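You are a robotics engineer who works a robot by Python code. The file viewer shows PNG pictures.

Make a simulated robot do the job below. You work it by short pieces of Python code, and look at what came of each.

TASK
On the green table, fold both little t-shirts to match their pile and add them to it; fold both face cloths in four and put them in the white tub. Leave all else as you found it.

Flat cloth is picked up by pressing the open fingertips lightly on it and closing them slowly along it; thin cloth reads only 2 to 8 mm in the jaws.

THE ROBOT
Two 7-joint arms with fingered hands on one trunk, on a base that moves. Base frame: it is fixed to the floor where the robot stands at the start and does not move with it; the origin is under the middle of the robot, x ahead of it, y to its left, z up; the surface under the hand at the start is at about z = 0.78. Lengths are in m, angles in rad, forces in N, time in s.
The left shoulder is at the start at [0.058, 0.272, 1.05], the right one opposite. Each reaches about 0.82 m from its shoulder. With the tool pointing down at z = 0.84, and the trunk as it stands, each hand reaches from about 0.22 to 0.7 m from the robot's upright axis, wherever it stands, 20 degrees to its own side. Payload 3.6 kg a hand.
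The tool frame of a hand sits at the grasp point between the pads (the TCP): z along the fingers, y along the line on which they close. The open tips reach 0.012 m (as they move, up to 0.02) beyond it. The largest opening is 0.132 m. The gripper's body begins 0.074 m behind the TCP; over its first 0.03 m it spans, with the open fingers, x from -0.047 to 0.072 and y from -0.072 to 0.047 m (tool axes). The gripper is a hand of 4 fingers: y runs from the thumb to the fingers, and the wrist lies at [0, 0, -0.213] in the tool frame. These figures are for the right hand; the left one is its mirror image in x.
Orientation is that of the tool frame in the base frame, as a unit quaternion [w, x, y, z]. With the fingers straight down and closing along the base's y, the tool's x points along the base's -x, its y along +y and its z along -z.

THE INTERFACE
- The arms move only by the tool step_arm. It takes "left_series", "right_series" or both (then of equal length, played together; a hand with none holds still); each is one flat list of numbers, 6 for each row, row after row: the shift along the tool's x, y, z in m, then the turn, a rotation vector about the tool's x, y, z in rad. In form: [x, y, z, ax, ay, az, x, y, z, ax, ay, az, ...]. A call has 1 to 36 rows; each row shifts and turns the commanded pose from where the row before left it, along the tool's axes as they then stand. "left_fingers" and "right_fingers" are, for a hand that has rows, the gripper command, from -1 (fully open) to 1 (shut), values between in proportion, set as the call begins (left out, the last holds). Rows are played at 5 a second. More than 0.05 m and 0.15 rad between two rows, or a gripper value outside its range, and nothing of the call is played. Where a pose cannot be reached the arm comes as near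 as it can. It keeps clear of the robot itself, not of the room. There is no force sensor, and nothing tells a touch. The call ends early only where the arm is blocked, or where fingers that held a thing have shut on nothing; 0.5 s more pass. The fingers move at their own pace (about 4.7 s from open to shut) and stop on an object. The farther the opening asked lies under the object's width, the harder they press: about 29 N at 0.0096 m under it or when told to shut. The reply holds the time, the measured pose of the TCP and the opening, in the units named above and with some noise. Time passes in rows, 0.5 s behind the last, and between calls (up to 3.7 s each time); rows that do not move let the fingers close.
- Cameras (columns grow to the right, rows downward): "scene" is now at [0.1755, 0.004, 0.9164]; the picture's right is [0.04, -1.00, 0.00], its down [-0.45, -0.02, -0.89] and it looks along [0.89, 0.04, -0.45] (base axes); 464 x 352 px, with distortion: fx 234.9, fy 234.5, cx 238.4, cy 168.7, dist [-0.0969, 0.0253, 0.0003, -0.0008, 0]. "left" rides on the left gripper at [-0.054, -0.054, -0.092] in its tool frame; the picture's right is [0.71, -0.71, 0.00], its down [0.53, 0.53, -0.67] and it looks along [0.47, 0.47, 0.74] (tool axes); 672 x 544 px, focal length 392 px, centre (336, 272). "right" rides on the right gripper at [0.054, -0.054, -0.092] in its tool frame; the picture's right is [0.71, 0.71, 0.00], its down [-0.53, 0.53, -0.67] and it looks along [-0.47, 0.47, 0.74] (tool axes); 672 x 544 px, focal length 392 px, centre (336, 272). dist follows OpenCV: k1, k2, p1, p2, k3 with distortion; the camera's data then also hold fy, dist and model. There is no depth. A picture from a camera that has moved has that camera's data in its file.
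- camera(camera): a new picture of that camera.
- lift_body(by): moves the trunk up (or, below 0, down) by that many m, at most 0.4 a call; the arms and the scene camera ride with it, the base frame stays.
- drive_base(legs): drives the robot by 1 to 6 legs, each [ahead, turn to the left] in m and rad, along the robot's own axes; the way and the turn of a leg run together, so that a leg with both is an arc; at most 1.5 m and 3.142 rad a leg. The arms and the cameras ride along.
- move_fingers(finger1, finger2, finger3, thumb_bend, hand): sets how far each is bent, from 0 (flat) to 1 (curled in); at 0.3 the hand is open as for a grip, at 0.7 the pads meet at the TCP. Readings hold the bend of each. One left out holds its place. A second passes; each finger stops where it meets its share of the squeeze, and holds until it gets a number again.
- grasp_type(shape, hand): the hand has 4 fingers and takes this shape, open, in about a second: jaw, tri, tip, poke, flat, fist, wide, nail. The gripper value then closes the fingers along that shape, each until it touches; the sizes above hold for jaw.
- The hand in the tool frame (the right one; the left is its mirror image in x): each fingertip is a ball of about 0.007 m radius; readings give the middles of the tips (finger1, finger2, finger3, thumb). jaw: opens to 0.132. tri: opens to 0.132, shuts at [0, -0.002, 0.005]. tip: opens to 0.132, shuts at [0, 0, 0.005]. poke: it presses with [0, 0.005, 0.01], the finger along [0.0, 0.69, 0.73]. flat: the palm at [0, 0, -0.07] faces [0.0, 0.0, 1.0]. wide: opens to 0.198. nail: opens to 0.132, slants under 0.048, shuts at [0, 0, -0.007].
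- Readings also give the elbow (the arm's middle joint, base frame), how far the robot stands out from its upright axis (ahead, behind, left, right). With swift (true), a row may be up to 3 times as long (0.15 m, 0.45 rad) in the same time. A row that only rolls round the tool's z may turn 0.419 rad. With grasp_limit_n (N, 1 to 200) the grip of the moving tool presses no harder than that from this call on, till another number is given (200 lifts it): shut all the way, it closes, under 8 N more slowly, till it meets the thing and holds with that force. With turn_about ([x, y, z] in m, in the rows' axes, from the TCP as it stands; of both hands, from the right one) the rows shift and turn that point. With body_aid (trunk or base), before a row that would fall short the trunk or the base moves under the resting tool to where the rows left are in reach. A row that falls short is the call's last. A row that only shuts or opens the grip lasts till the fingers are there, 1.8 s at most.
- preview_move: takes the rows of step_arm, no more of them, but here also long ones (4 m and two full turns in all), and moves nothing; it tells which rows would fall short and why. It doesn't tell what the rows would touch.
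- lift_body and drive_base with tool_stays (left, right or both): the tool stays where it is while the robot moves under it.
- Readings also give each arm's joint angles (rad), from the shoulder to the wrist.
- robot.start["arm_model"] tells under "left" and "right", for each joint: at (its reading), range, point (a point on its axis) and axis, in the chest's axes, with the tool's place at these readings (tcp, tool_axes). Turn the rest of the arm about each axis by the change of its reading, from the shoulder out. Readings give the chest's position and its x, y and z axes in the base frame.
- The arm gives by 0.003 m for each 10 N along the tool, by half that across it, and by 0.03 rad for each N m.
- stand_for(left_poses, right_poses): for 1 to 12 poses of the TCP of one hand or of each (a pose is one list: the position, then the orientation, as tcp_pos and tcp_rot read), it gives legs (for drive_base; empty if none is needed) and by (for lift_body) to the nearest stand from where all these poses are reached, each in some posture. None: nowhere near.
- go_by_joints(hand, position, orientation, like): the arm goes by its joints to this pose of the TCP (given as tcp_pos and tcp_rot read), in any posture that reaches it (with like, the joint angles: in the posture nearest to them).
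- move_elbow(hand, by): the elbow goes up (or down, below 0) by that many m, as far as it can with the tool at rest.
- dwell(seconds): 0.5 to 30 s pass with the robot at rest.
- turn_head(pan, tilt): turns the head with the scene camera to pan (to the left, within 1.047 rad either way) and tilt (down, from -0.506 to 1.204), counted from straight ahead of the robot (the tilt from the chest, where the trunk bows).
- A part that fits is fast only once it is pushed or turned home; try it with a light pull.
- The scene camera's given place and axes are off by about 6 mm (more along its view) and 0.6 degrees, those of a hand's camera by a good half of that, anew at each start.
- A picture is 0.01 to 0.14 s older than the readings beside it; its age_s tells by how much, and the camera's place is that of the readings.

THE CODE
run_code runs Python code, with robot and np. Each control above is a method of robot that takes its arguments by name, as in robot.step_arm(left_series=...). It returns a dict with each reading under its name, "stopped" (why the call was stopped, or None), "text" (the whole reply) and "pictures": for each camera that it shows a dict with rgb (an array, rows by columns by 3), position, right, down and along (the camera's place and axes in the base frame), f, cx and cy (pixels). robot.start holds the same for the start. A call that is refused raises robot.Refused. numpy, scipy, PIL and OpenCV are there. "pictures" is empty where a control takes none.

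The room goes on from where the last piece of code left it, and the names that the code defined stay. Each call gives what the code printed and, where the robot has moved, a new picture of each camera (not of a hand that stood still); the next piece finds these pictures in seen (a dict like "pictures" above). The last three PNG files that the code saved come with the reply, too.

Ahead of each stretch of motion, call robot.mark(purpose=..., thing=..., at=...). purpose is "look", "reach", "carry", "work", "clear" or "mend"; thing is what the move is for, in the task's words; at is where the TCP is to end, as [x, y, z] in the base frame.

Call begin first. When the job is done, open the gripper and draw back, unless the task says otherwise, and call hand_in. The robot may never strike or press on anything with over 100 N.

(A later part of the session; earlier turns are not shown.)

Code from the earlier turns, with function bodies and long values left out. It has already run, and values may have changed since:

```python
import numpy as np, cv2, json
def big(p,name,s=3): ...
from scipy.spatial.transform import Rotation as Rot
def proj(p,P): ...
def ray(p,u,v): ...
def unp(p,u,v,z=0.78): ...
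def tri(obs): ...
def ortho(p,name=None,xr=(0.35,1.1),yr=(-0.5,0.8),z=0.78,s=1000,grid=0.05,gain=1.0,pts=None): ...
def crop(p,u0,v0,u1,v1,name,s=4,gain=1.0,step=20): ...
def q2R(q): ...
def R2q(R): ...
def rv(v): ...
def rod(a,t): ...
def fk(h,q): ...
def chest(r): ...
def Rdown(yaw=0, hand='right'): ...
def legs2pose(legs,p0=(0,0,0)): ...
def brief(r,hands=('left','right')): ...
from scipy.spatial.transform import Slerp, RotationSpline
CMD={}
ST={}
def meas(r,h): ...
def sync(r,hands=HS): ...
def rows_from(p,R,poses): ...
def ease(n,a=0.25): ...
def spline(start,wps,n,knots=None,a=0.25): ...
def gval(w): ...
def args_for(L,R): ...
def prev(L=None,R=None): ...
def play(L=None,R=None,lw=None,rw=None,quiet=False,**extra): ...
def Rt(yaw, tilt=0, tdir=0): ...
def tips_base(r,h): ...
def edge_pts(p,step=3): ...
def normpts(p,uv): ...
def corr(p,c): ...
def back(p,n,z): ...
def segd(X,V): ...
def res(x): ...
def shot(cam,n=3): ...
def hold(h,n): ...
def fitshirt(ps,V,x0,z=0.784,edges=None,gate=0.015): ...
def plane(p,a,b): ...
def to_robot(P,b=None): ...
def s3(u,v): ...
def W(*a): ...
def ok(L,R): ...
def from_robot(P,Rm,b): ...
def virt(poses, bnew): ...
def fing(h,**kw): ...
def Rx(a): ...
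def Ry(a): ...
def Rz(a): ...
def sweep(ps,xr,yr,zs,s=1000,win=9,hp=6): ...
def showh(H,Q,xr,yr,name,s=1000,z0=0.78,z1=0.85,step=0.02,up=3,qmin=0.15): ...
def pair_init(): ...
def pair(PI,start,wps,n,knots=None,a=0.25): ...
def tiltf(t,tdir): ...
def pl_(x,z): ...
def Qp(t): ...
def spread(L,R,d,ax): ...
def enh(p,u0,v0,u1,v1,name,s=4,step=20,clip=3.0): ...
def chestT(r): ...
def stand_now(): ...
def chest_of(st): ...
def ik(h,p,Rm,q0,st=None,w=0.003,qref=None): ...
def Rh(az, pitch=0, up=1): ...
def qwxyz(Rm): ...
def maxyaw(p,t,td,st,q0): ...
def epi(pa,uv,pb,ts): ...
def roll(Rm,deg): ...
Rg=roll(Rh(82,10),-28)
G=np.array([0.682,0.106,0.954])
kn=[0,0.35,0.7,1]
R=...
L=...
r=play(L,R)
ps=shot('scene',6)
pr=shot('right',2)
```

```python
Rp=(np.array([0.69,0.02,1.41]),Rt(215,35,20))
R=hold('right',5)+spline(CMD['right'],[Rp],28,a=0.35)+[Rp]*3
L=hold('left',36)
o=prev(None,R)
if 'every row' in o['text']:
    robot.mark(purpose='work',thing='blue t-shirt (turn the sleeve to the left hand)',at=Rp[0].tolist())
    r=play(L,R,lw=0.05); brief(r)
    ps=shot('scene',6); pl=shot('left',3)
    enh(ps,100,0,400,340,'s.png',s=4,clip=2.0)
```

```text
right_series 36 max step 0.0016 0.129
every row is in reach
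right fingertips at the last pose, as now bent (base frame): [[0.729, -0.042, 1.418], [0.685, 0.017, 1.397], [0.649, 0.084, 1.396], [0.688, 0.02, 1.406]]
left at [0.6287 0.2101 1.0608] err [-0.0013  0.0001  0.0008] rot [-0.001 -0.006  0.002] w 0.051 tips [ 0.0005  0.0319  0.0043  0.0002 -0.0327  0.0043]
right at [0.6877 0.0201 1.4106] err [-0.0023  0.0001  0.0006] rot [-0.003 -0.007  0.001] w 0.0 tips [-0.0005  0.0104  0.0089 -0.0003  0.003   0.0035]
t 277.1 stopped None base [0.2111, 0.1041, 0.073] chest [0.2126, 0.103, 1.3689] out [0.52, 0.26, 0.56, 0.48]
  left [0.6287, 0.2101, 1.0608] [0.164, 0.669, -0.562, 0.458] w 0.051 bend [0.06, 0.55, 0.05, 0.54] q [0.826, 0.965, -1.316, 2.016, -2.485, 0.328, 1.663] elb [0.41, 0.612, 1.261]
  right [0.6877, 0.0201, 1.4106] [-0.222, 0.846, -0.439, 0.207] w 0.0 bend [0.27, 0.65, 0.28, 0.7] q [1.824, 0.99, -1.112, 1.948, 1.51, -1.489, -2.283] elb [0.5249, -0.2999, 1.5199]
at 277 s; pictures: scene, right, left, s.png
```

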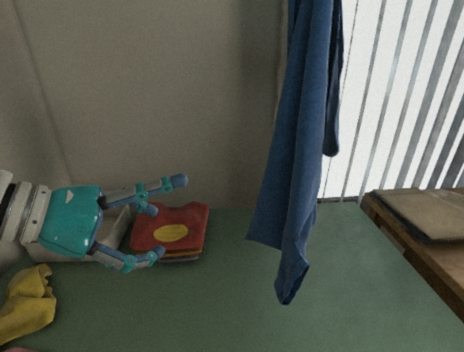

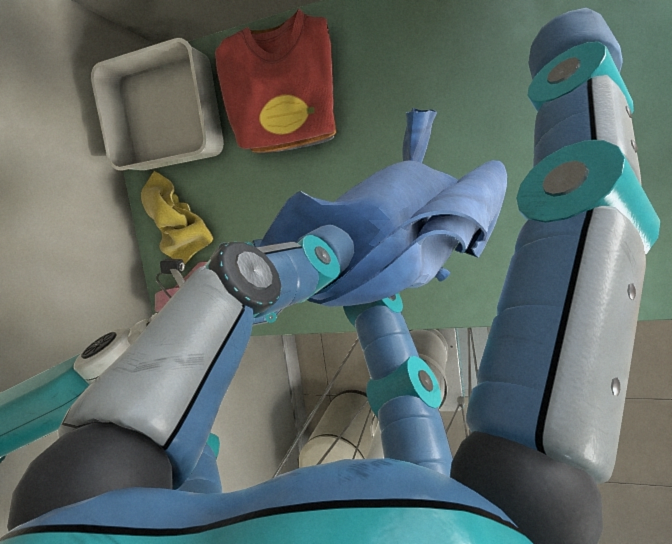

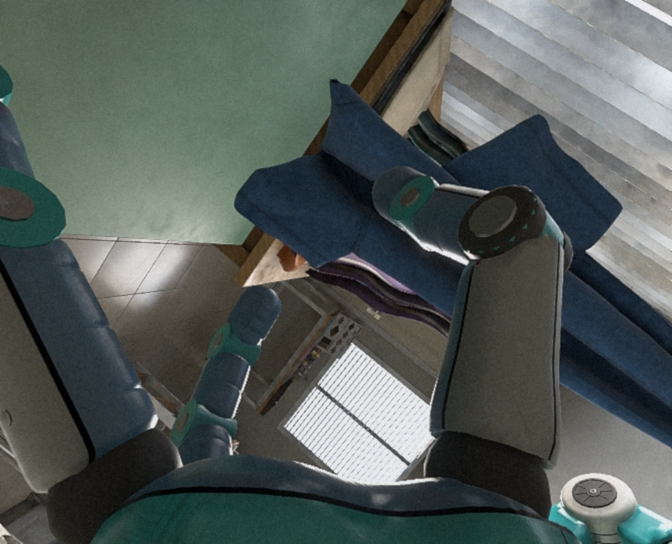

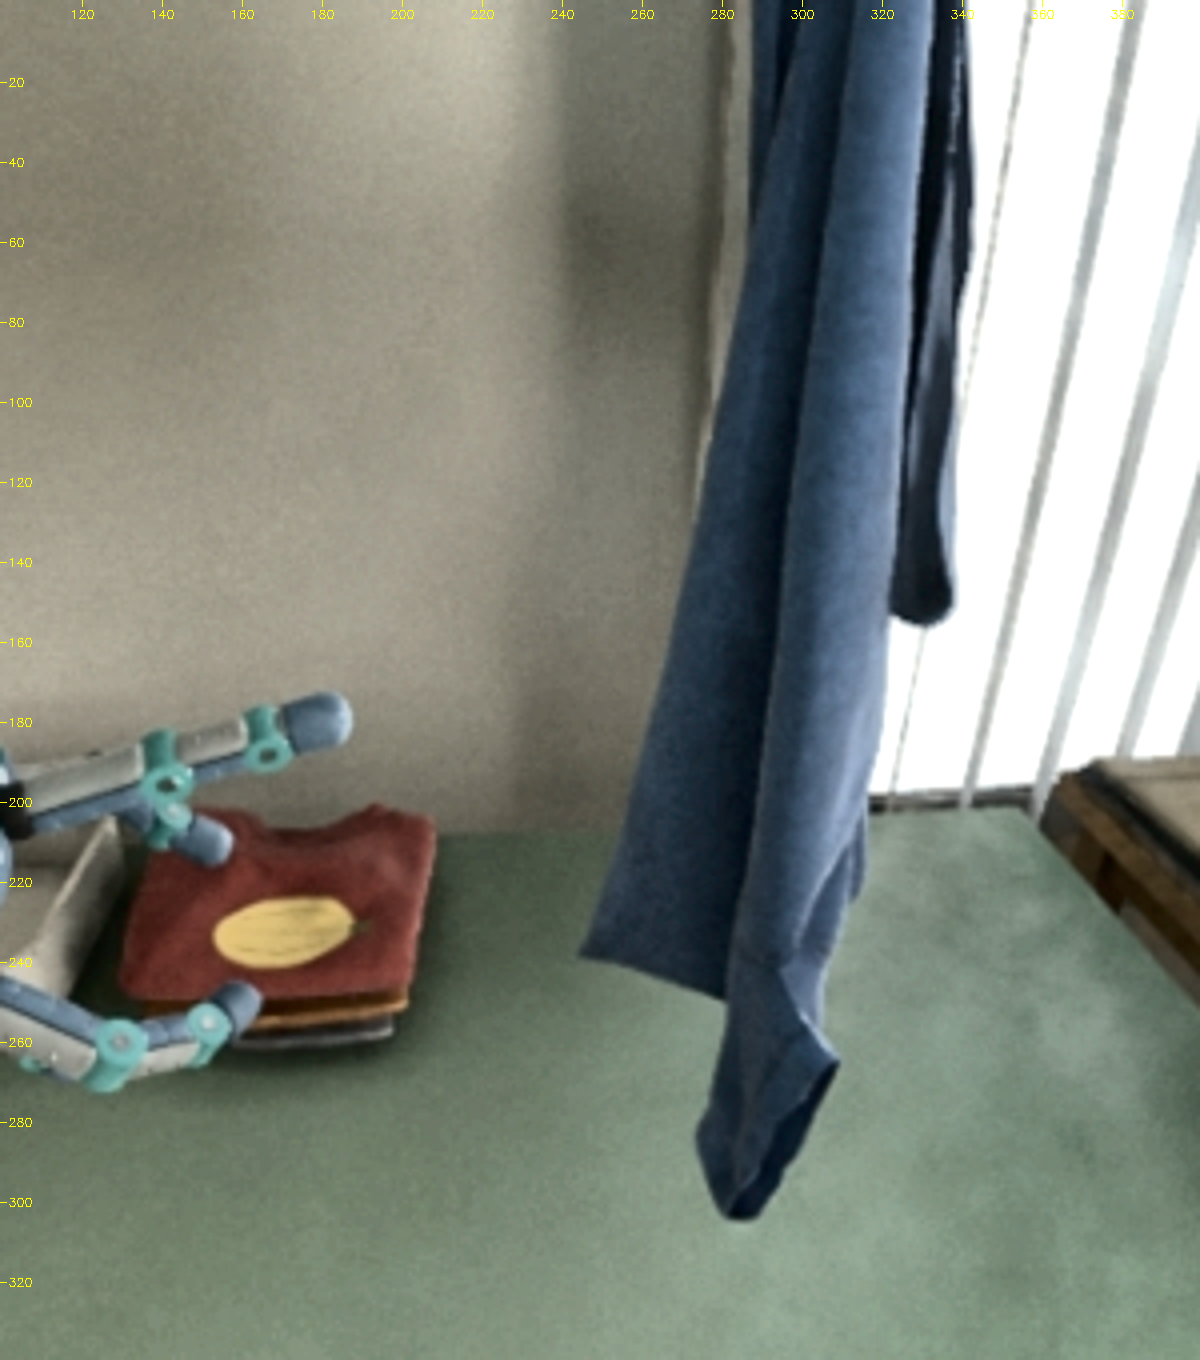

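```python
ps=shot('scene',8); pl=shot('left',5); pr=shot('right',4)
enh(pl,220,60,672,460,'l.png',s=3,clip=3.0); enh(pr,240,90,530,320,'r.png',s=4,clip=2.0); enh(ps,220,100,360,320,'s.png',s=6,clip=2.0,step=10)
```

```text
at 277 s; pictures: l.png, r.png, s.png
```

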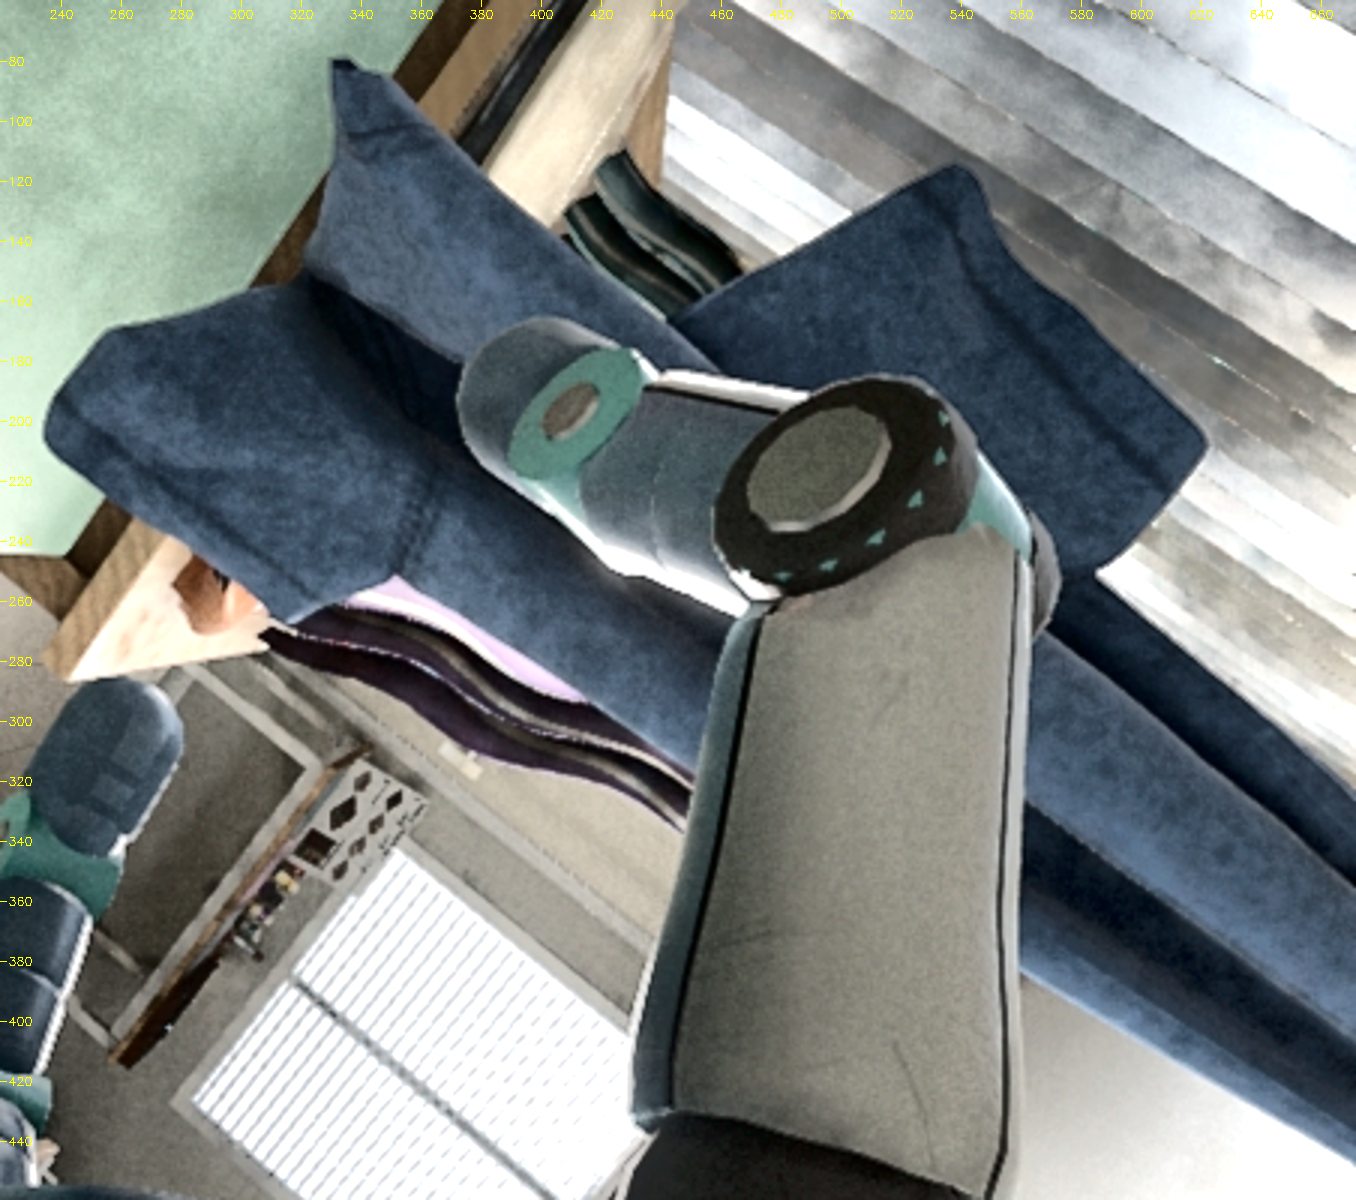

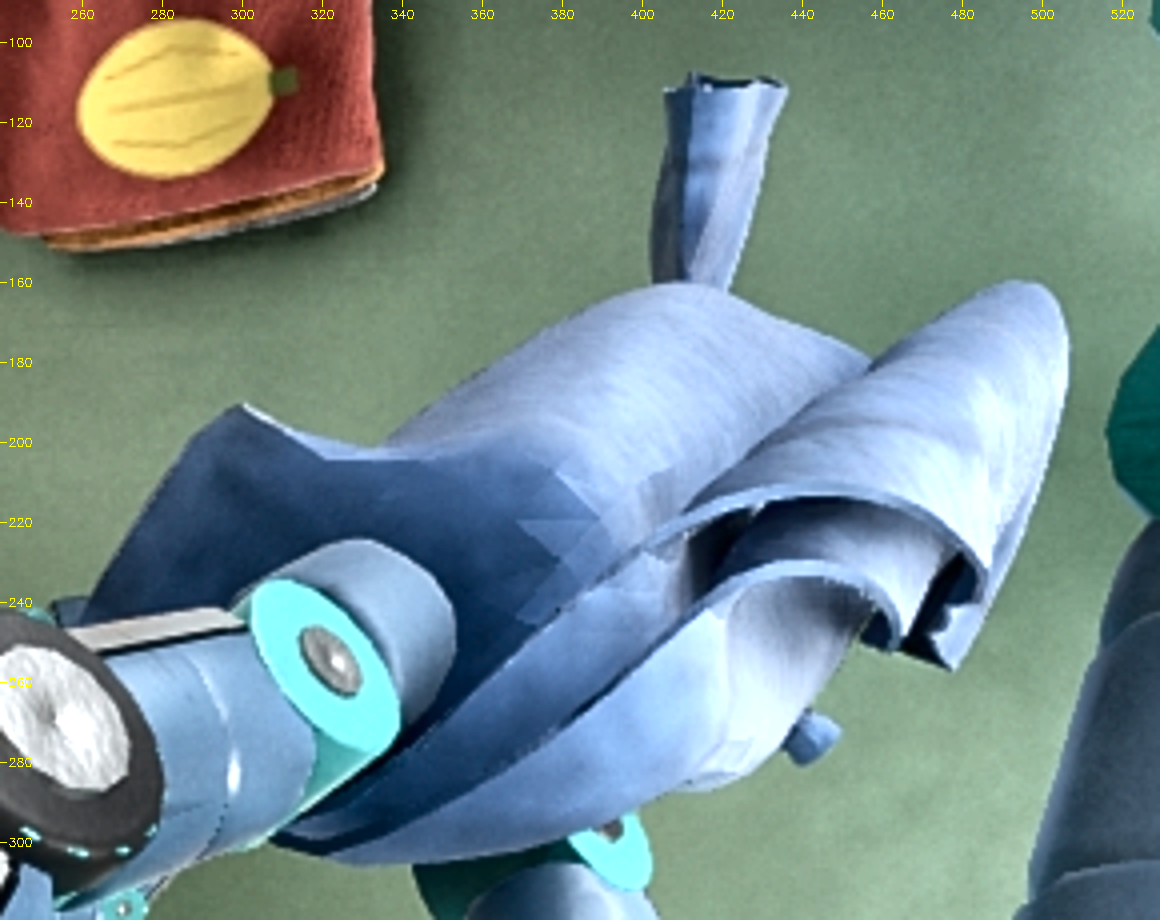

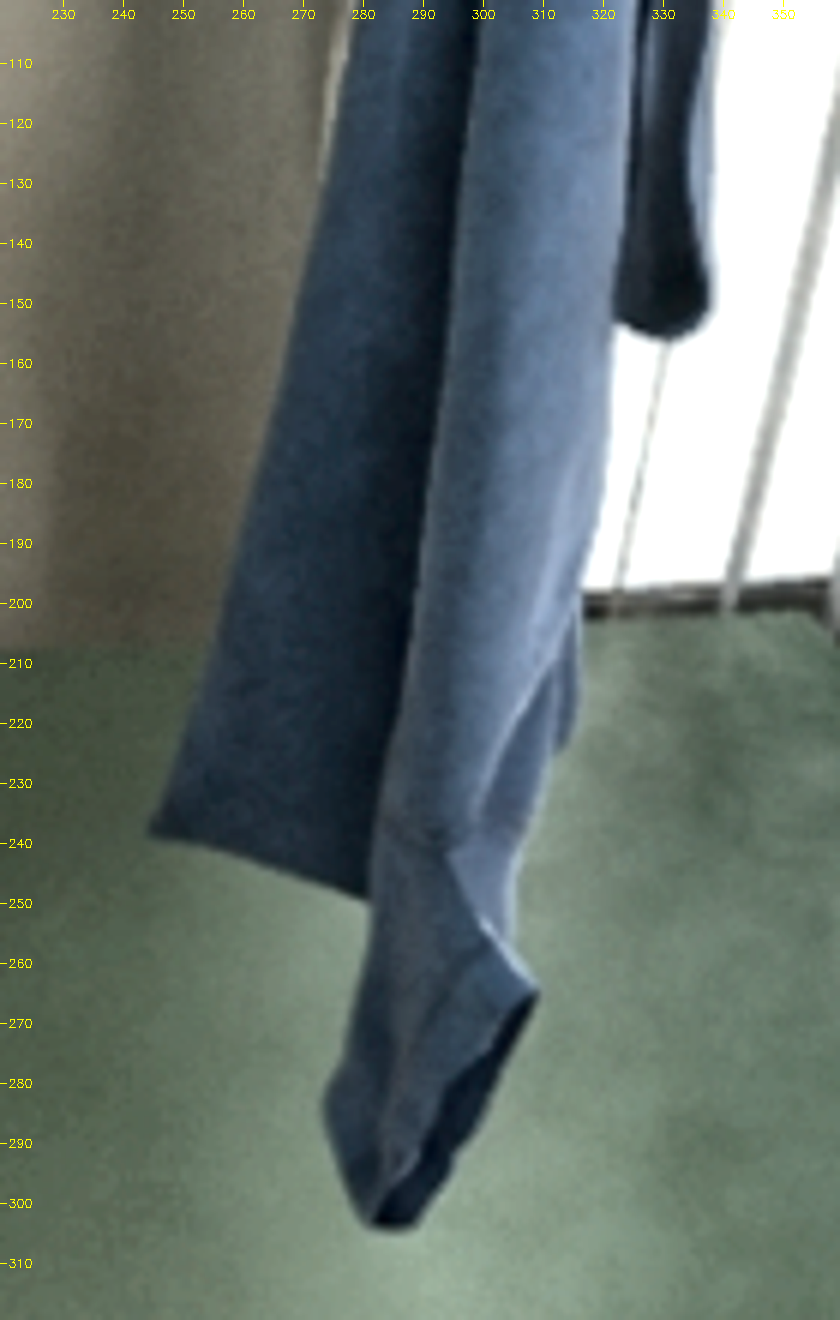

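```python
X,e=tri([(pl,543,115),(pr,420,110)]); X2,e2=tri([(pl,621,207),(pr,420,112)]); print(X,e,X2,e2)
n=28
ang=215-260*np.clip(ease(n,0.3),0,1)
R=[(CMD['right'][0],Rt(a,35,20)) for a in ang]; R+= [R[-1]]*3
o=prev(None,R)
if 'every row' in o['text']:
    robot.mark(purpose='work',thing='blue t-shirt (turn the sleeve to the left hand)',at=CMD['right'][0].tolist())
    r=play(None,R); brief(r)
    ps=shot('scene',6); pl=shot('left',3); pr=shot('right',2)
    enh(ps,100,0,400,340,'s.png',s=4,clip=2.0); big(pl,'l.png',2)
```

```text
[0.7982 0.01   1.0851] [array([ 2.1, -1.8]), array([0.8, 1.5])] [0.7768 0.0044 1.1723] [array([ 2.6, -1.7]), array([1.1, 2.1])]
right_series 31 max step 0.0 0.232
every row is in reach
right fingertips at the last pose, as now bent (base frame): [[0.73, 0.07, 1.446], [0.698, 0.015, 1.405], [0.648, -0.028, 1.368], [0.691, 0.019, 1.408]]
right at [0.6874 0.0201 1.4109] err [-0.0026  0.0001  0.0009] rot [-0.003 -0.005  0.002] w 0.0 tips [-0.0005  0.0104  0.0089 -0.0003  0.003   0.0035]
t 283.4 stopped None base [0.2111, 0.1041, 0.073] chest [0.2127, 0.103, 1.3683] out [0.53, 0.26, 0.56, 0.48]
  left [0.6287, 0.21, 1.0604] [0.164, 0.669, -0.562, 0.458] w 0.051 bend [0.06, 0.55, 0.05, 0.54] q [0.826, 0.965, -1.316, 2.018, -2.485, 0.33, 1.663] elb [0.41, 0.612, 1.261]
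  right [0.6874, 0.0201, 1.4109] [0.015, 0.88, 0.366, 0.302] w 0.0 bend [0.27, 0.65, 0.28, 0.7] q [1.74, 0.949, -0.995, 1.943, 1.466, -1.576, 2.246] elb [0.536, -0.296, 1.4999]
at 284 s; pictures: scene, right, s.png, l.png
```

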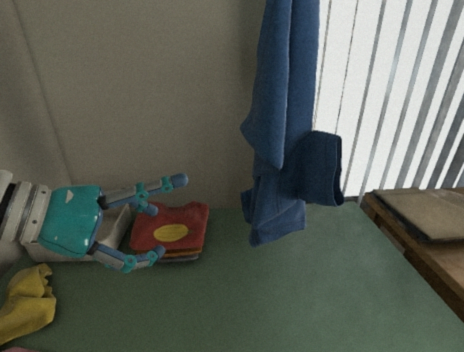

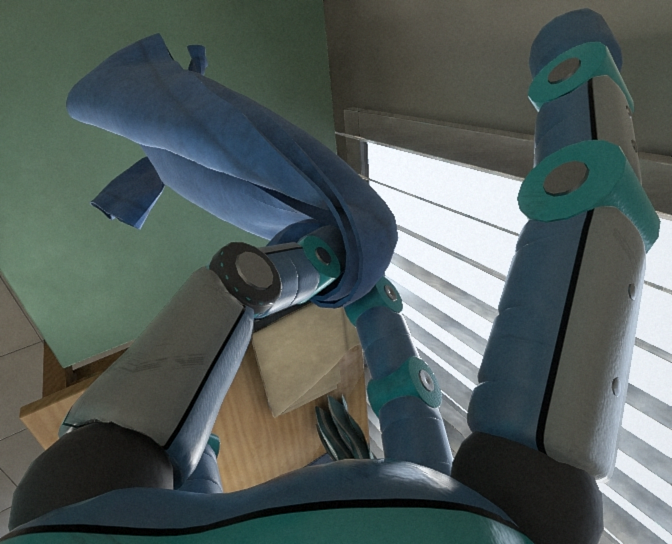

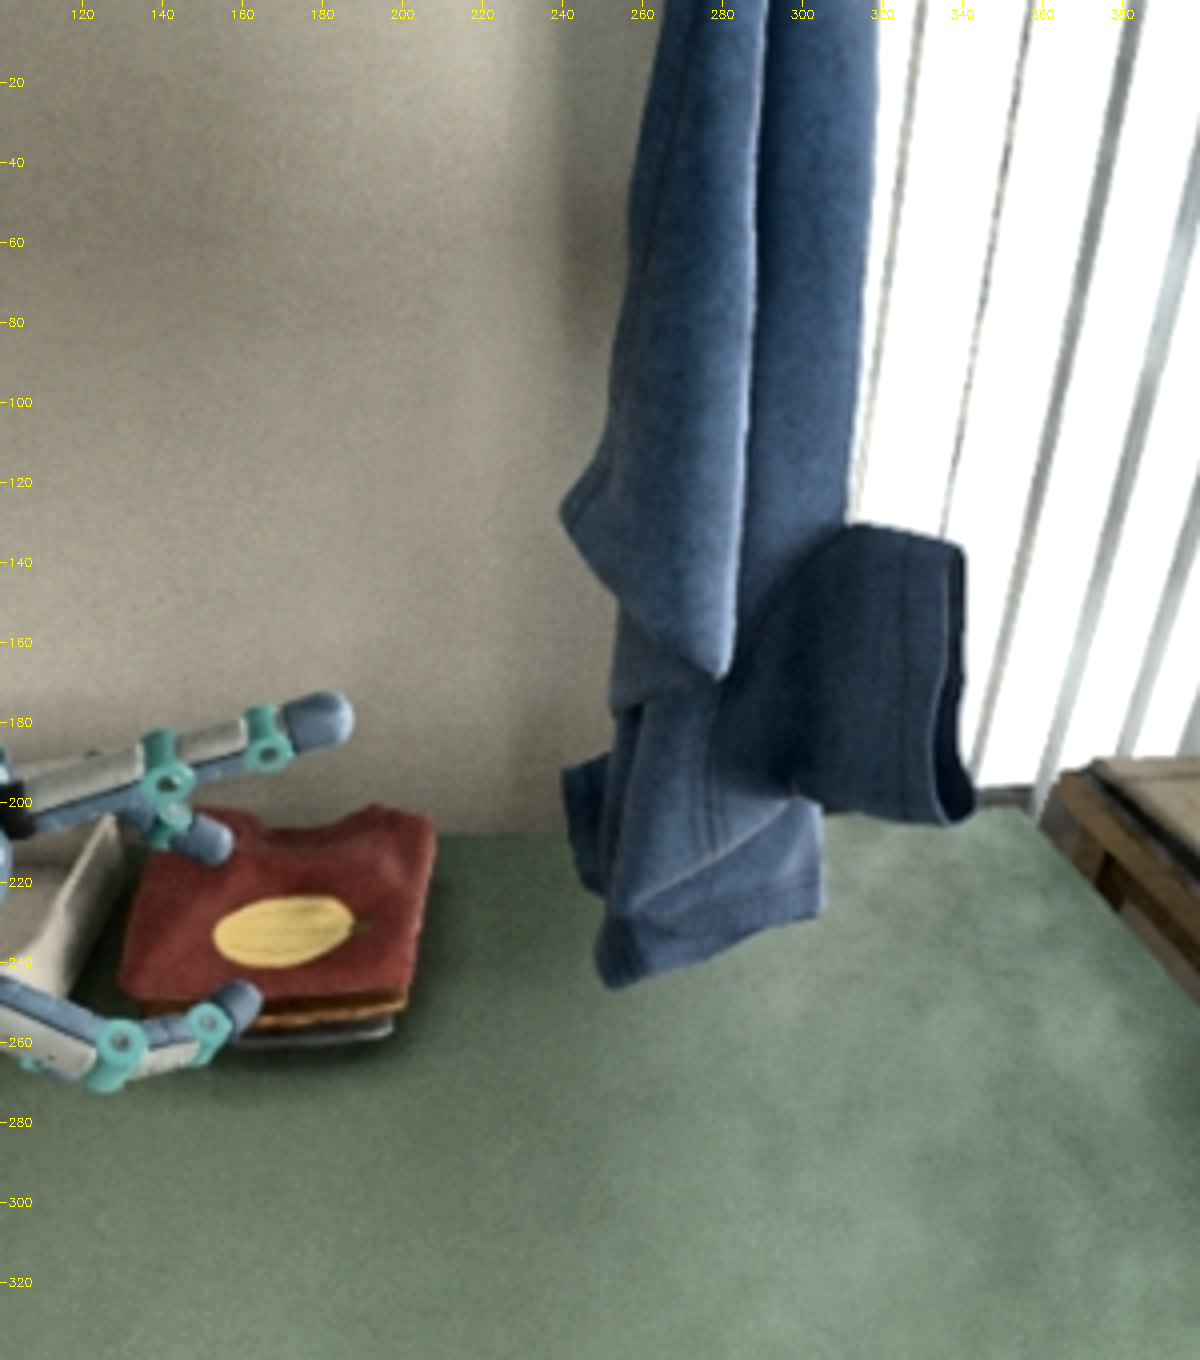

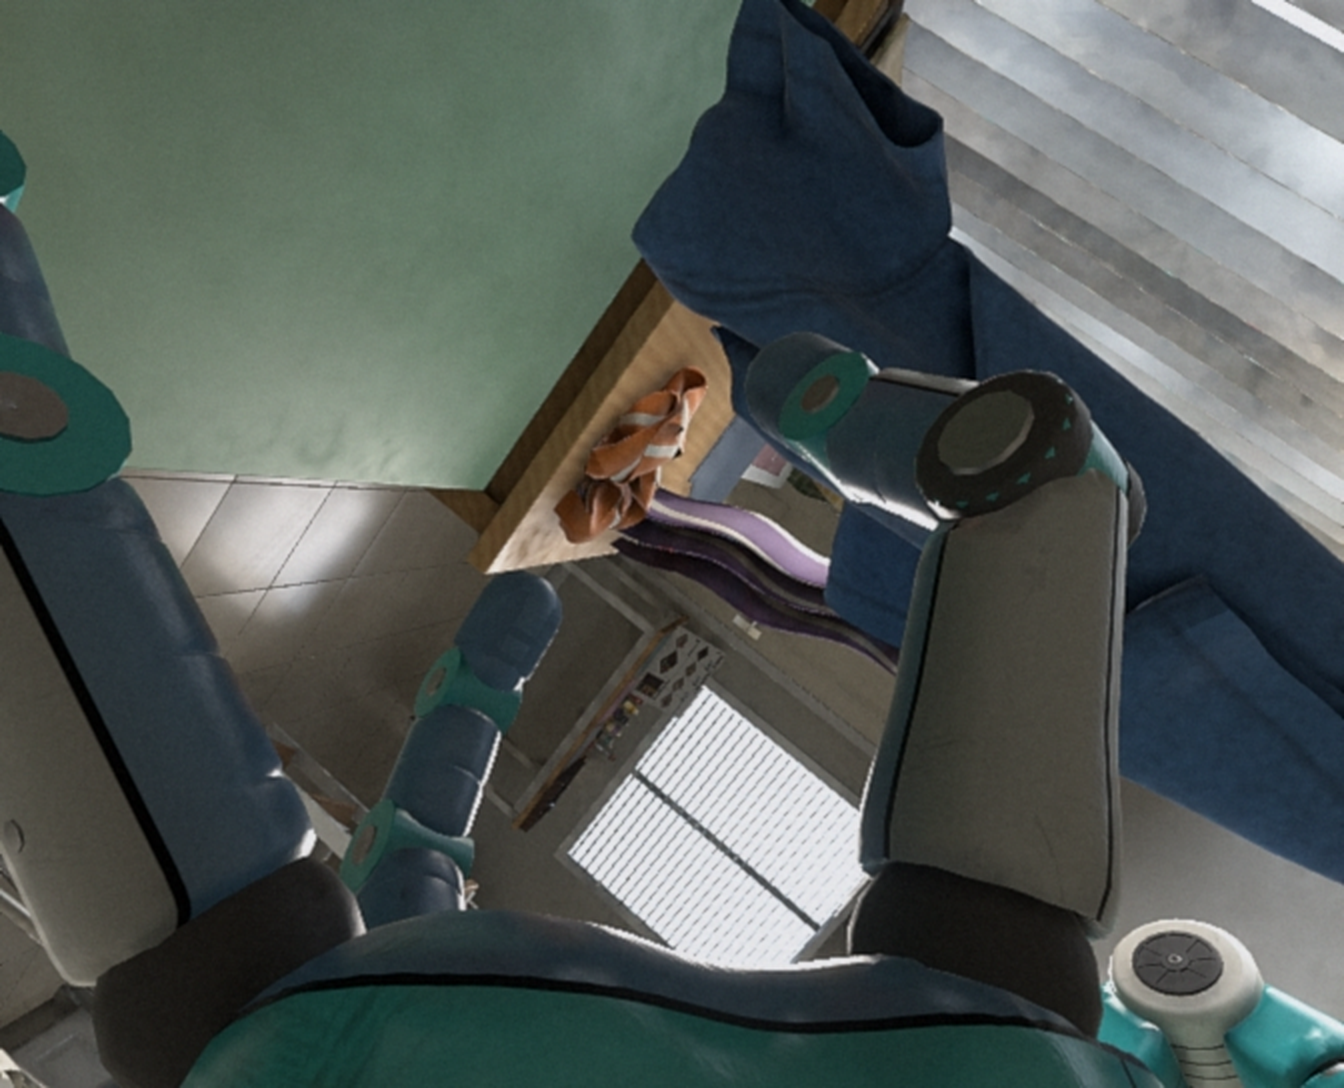

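```python
def path_roll(y0,y1,pend,t1,td1):
    rate=np.r_[np.linspace(0.04,0.25,5),np.full(8,0.25),np.linspace(0.23,0.13,5),np.full(9,0.115),np.linspace(0.1,0.02,6)]
    ang=y0+(y1-y0)*np.cumsum(rate)/rate.sum()
    p0=CMD['right'][0]; out=[]
    b=np.r_[np.zeros(18),ease(15,0.4)]
    T0=Rot.from_matrix(tiltf(35,20)); T1=Rot.from_matrix(tiltf(t1,td1)); sl=Slerp([0,1],Rot.concatenate([T0,T1]))
    for a,s in zip(ang,np.clip(b,0,1)): out.append((p0+(np.array(pend)-p0)*s,sl(s).as_matrix()@Rt(a)))
    return out
for y1,pend,t1,td1 in [(245,(0.66,0.0,1.35),18,110),(240,(0.66,0.0,1.35),15,90),(235,(0.66,0.0,1.35),15,130),(250,(0.66,0.0,1.35),20,140)]:
    R=path_roll(-45,y1,pend,t1,td1); print(y1,t1,td1,ok(None,R))
    print(ik('right',*R[-1],np.array([1.8,1.0,-1.1,1.95,1.5,-1.6,-2.6]))[:3])
```

```text
245 18 110 (True, 'every row is in reach')
(array([ 1.3509,  0.703 , -0.557 ,  1.6105,  1.7326, -1.9771, -2.972 ]), np.float64(0.0003499902085458227), np.float64(0.002444429174516835))
240 15 90 (True, 'every row is in reach')
(array([ 1.5938,  0.943 , -0.9914,  1.7065,  1.9094, -1.6346, -2.935 ]), np.float64(1.7626264805145453e-05), np.float64(0.00018630271091863617))
235 15 130 (True, 'every row is in reach')
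(array([ 1.6122,  0.8527, -1.0095,  1.529 ,  1.999 , -1.7772, -2.897 ]), np.float64(2.6960639533812273e-05), np.float64(0.00023345235411313832))
250 20 140 (False, 'right hand would fall short: row 33 (row 33: joint 6, 7 at its end (1 is at the shoulder); short by 0.003 m and 0.07 rad; another posture of the arm reaches the last pose; with body_aid the robot looks for a place from which the r')
(array([ 1.4216,  0.7151, -0.6769,  1.5297,  1.8728, -1.9771, -2.972 ]), np.float64(0.012286380488076712), np.float64(0.08536129813783042))
at 284 s; pictures: scene
```

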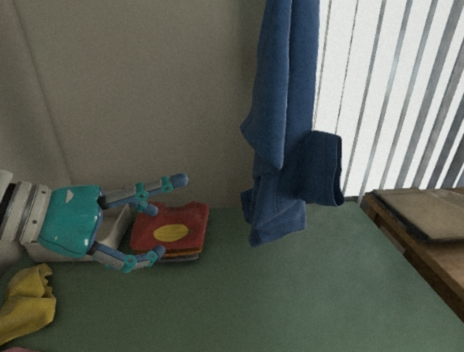

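```python
R=path_roll(-45,242,(0.66,0.0,1.35),18,110); R+=[R[-1]]*3
robot.mark(purpose='mend',thing='blue t-shirt (turn the sleeve to the left hand)',at=[0.66,0.0,1.35])
r=play(None,R); brief(r)
ps=shot('scene',6); pl=shot('left',3); pr=shot('right',2)
enh(ps,100,0,400,350,'s.png',s=4,clip=2.0); big(pl,'l.png',2)
```

```text
right at [0.6583 0.0006 1.3508] err [-0.0017  0.0006  0.0008] rot [-0.001 -0.005 -0.001] w 0.0 tips [-0.0005  0.0104  0.0089 -0.0003  0.003   0.0035]
t 291.1 stopped None base [0.2111, 0.1041, 0.073] chest [0.213, 0.1028, 1.3681] out [0.55, 0.26, 0.56, 0.5]
  left [0.6287, 0.21, 1.0604] [0.164, 0.669, -0.562, 0.458] w 0.051 bend [0.06, 0.55, 0.05, 0.54] q [0.826, 0.965, -1.316, 2.018, -2.485, 0.33, 1.663] elb [0.41, 0.612, 1.261]
  right [0.6583, 0.0006, 1.3508] [-0.13, 0.958, -0.239, -0.085] w 0.0 bend [0.27, 0.65, 0.28, 0.7] q [1.593, 0.923, -0.995, 1.634, 2.0, -1.655, -3.007] elb [0.547, -0.2999, 1.458]
at 291 s; pictures: scene, right, s.png, l.png
```

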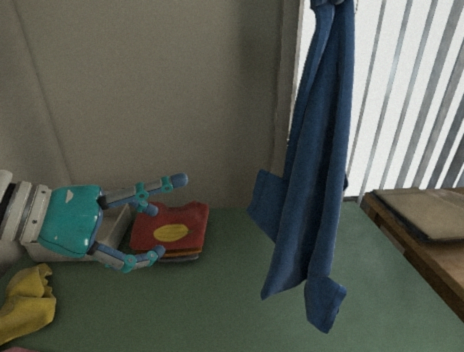

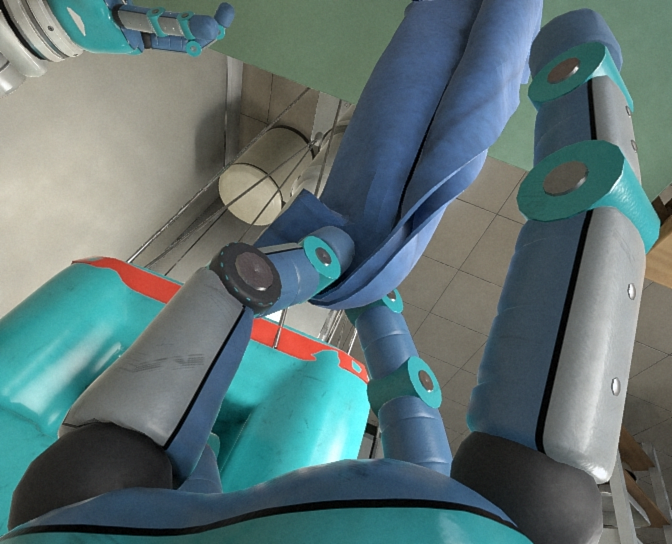

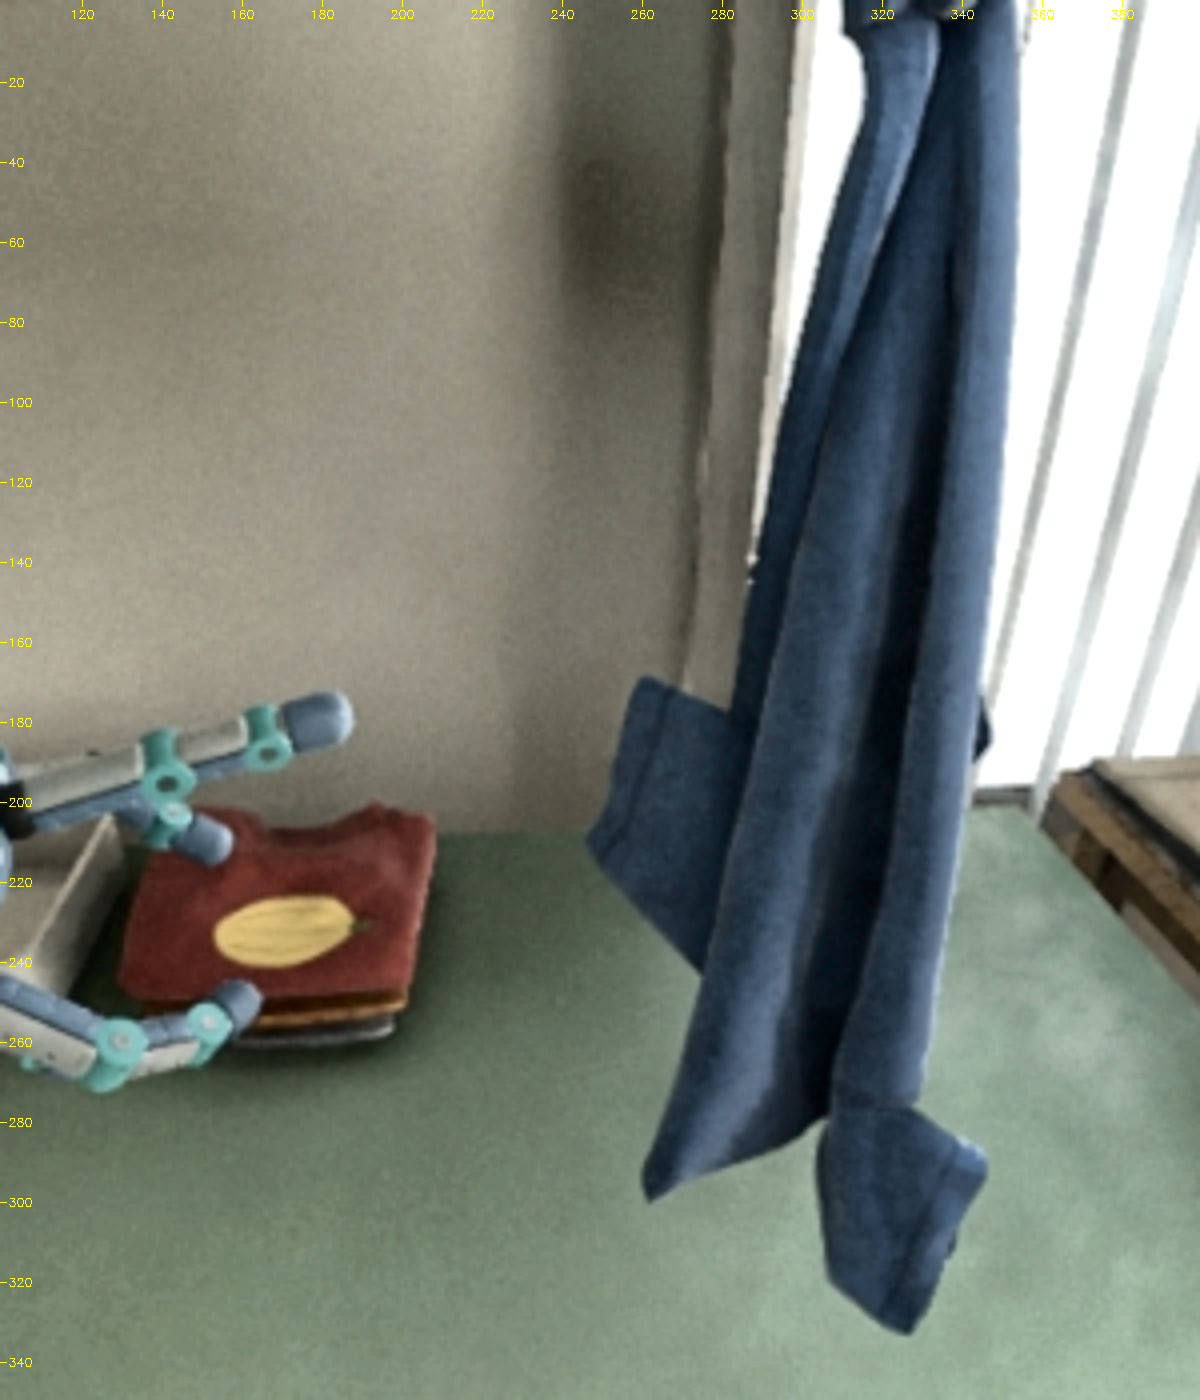

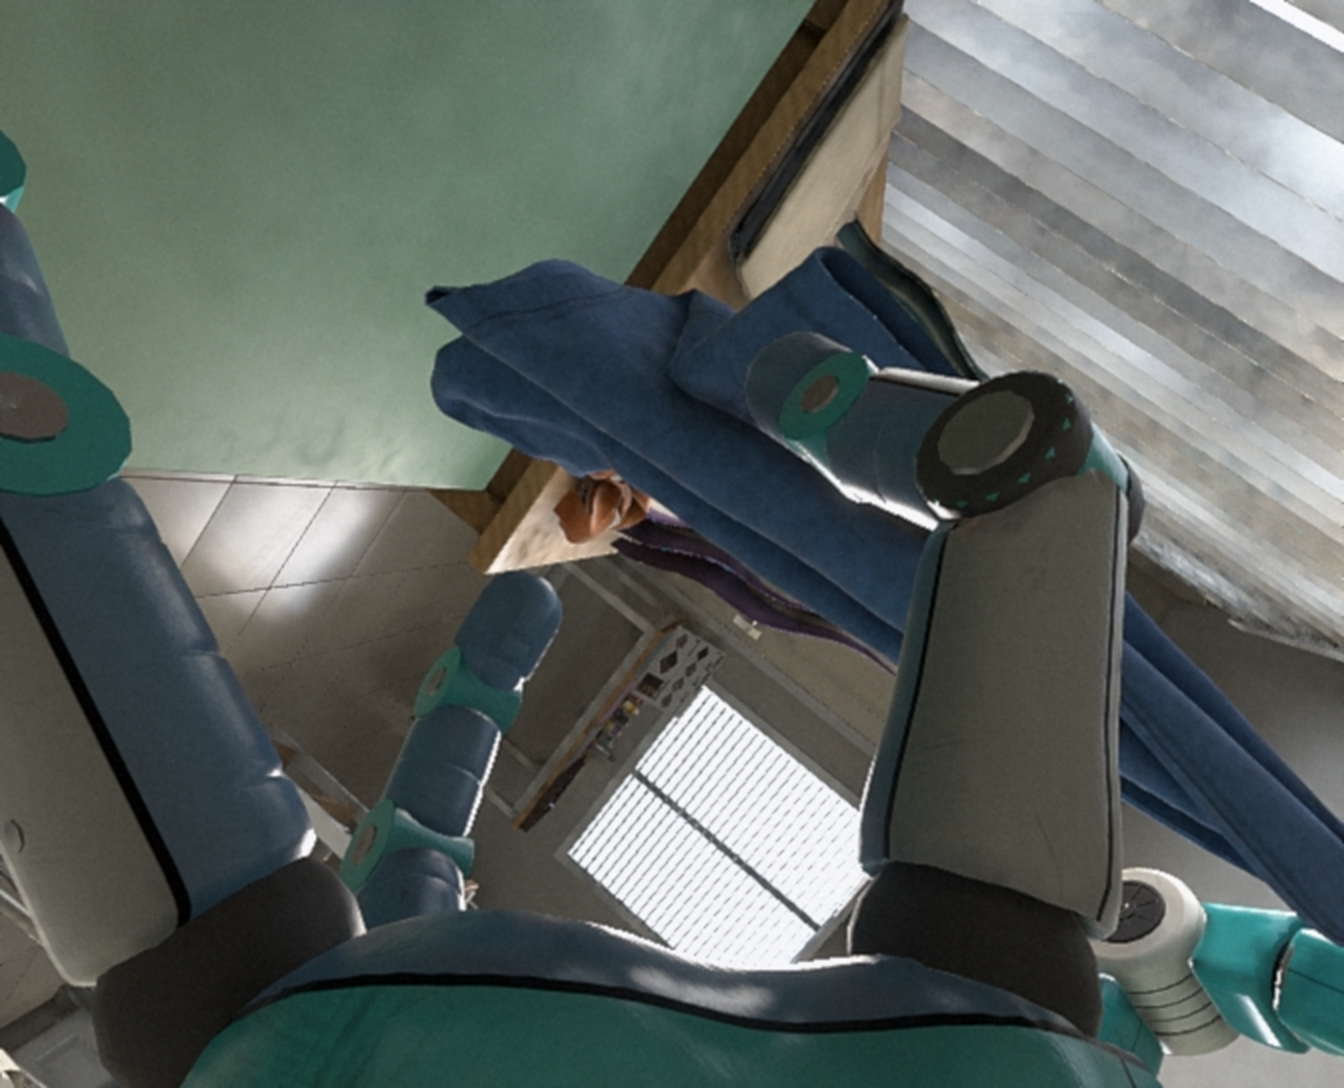

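```python
ps=shot('scene',8); pl=shot('left',4)
enh(pl,300,90,520,260,'l.png',s=5,clip=3.0,step=10); enh(ps,230,150,310,260,'s.png',s=8,clip=2.0,step=10)
X,e=tri([(ps,246,209),(pl,409,125)]); print(X,e)
epi(pl,(338,186),ps,np.arange(0.24,0.36,0.02)); print(); epi(pl,(462,184),ps,np.arange(0.22,0.34,0.02))
```

```text
[0.7195 0.0745 1.0252] [array([-0.1,  2.6]), array([ 7.1, -0.2])]
[0.657 0.103 1.016] [230.1 240.7]
[0.658 0.084 1.011] [242.4 242.8]
[0.659 0.065 1.005] [254.3 244.7]
[0.66  0.046 0.999] [265.9 246.6]
[0.661 0.026 0.993] [277.2 248.5]
[0.662 0.007 0.988] [288.3 250.2]

[0.696 0.119 1.074] [219.8 195.9]
[0.7   0.099 1.073] [232.1 194.7]
[0.705 0.08  1.072] [244.1 193.6]
[0.709 0.06  1.071] [255.8 192.5]
[0.714 0.041 1.07 ] [267.1 191.4]
[0.718 0.021 1.069] [278.  190.3]
[0.723 0.002 1.069] [288.7 189.2]
at 291 s; pictures: l.png, s.png
```

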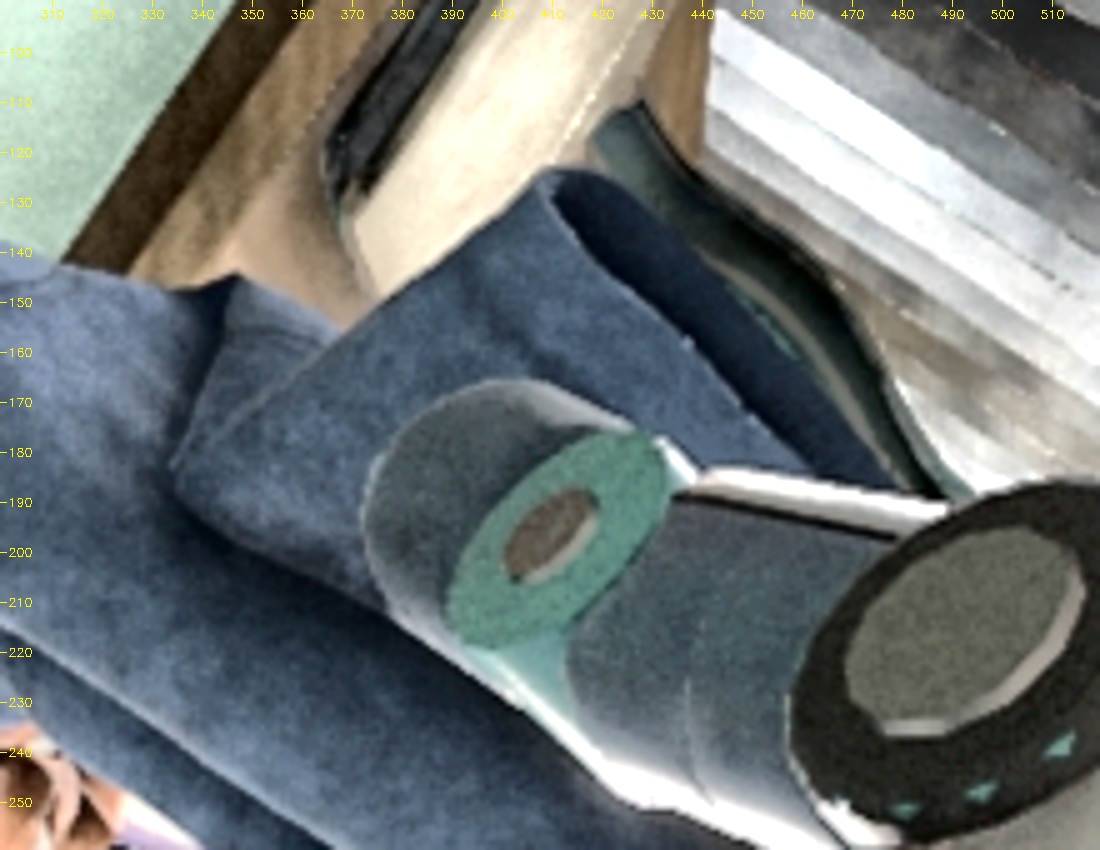

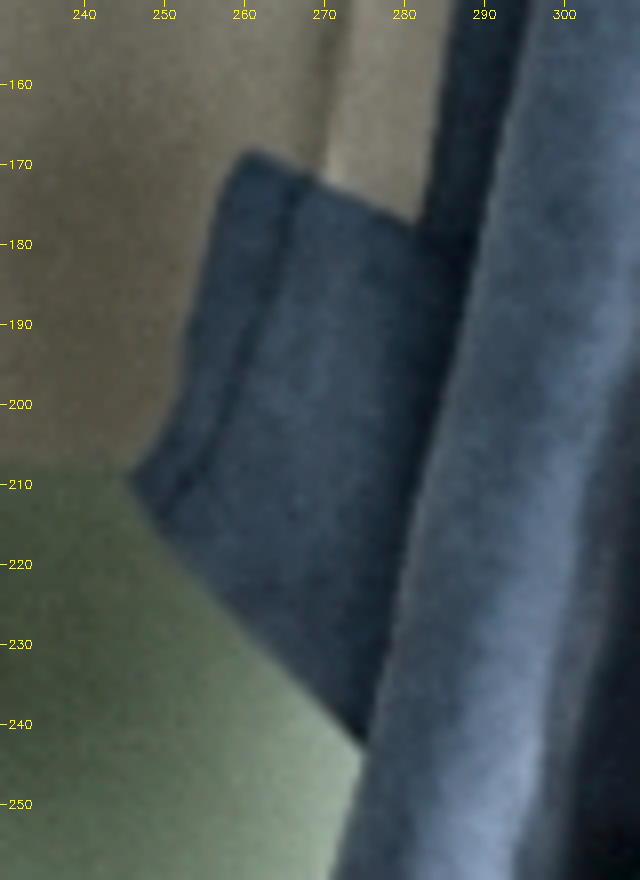

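```python
for pend,y1,t1,td1 in [((0.61,0.045,1.37),262,22,140),((0.61,0.045,1.37),255,20,130),((0.60,0.05,1.36),270,28,130),((0.61,0.045,1.37),250,18,120)]:
    R=spline(CMD['right'],[(pend,Rt(y1,t1,td1))],14,a=0.5); print(pend,y1,t1,td1,ok(None,R))
for az,pt in [(-100,15),(-110,15),(-110,25),(-120,20)]:
    Rl=Rh(az,pt); G=np.array([0.645,0.115,1.05])
    L=spline(CMD['left'],[(G-0.07*Rl[:,2],Rl)],14); L+=spline(L[-1],[(G,Rl)],6)
    print(az,pt,ok(L,None),ik('left',G,Rl,ST['r']['left_joint angles']))
```

```text
(0.61, 0.045, 1.37) 262 22 140 (False, 'right hand would fall short: row 10 (row 10: joint 6, 7 at its end (1 is at the shoulder); short by 0.005 m and 0.035 rad; another posture of the arm reaches the last pose; with body_aid the robot looks for a place from which the ')
(0.61, 0.045, 1.37) 255 20 130 (True, 'every row is in reach')
(0.6, 0.05, 1.36) 270 28 130 (False, 'right hand would fall short: row 8, 9, 10 (row 8: joint 6, 7 at its end (1 is at the shoulder); short by 0.009 m and 0.07 rad; another posture of the arm reaches the last pose; with body_aid the robot looks for a place from which ')
(0.61, 0.045, 1.37) 250 18 120 (True, 'every row is in reach')
-100 15 (True, 'every row is in reach') (array([ 1.2541,  0.4892, -1.8797,  1.1573, -2.8323, -0.8749,  2.4305]), np.float64(0.00011962531936226712), np.float64(0.001003330478132728), array([0.517 , 0.4671, 1.2915]))
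-110 15 (True, 'every row is in reach') (array([ 0.7643,  0.1912, -0.6021,  0.8975, -1.2285,  1.4434, -0.0885]), np.float64(0.00021307565247181352), np.float64(0.0015723161773609255), array([0.4527, 0.4164, 1.1634]))
-110 25 (True, 'every row is in reach') (array([ 0.8012,  0.2719, -0.7269,  1.0542, -1.283 ,  1.3439,  0.056 ]), np.float64(0.00016516186751487988), np.float64(0.0013357872466137365), array([0.4598, 0.4365, 1.1752]))
-120 20 (True, 'every row is in reach') (array([ 0.9137,  0.1207, -0.6167,  0.6703, -1.2915,  1.6091, -0.2012]), np.float64(0.0003423459215115433), np.float64(0.0022003972031027713), array([0.4816, 0.3853, 1.1964]))
at 291 s; pictures: scene
```

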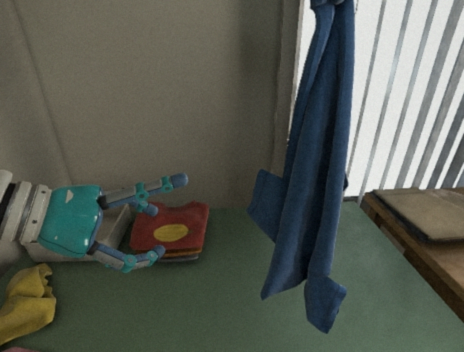

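```python
Rl=Rh(-105,15); G=np.array([0.645,0.115,1.05])
L=spline(CMD['left'],[(G-0.085*Rl[:,2],Rl)],14,a=0.4); L+=[L[-1]]*3
R=spline(CMD['right'],[((0.61,0.045,1.37),Rt(253,20,130))],14,a=0.5); R+=[R[-1]]*3
print(ok(L,R))
robot.mark(purpose='reach',thing='blue t-shirt (sleeve)',at=G.tolist())
r=play(L,R); brief(r)
ps=shot('scene',6); pl=shot('left',3)
enh(ps,120,100,360,350,'s.png',s=5,clip=2.0,step=10); enh(pl,100,0,600,400,'l.png',s=3,clip=2.5)
```

```text
(True, 'every row is in reach')
left at [0.6653 0.1943 1.0725] err [-0.001  -0.      0.0005] rot [ 0.001 -0.004  0.002] w 0.051 tips [ 0.0005  0.0319  0.0043  0.0002 -0.0327  0.0043]
right at [0.6074 0.0459 1.3699] err [-0.0026  0.0009 -0.0001] rot [ 0.003 -0.004 -0.002] w 0.0 tips [-0.0005  0.0104  0.0089 -0.0003  0.003   0.0035]
t 295.4 stopped None base [0.2111, 0.1041, 0.073] chest [0.2131, 0.1028, 1.3677] out [0.59, 0.26, 0.41, 0.46]
  left [0.6653, 0.1943, 1.0725] [-0.481, -0.483, 0.63, -0.372] w 0.051 bend [0.06, 0.55, 0.05, 0.54] q [1.445, 0.504, -2.295, 1.054, -2.505, -1.236, 2.272] elb [0.533, 0.46, 1.343]
  right [0.6074, 0.0459, 1.3699] [-0.117, 0.974, -0.146, -0.128] w 0.0 bend [0.27, 0.65, 0.28, 0.7] q [1.632, 0.794, -0.932, 1.644, 2.084, -1.724, -3.009] elb [0.5621, -0.2619, 1.46]
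at 296 s; pictures: scene, right, left, s.png, l.png
```

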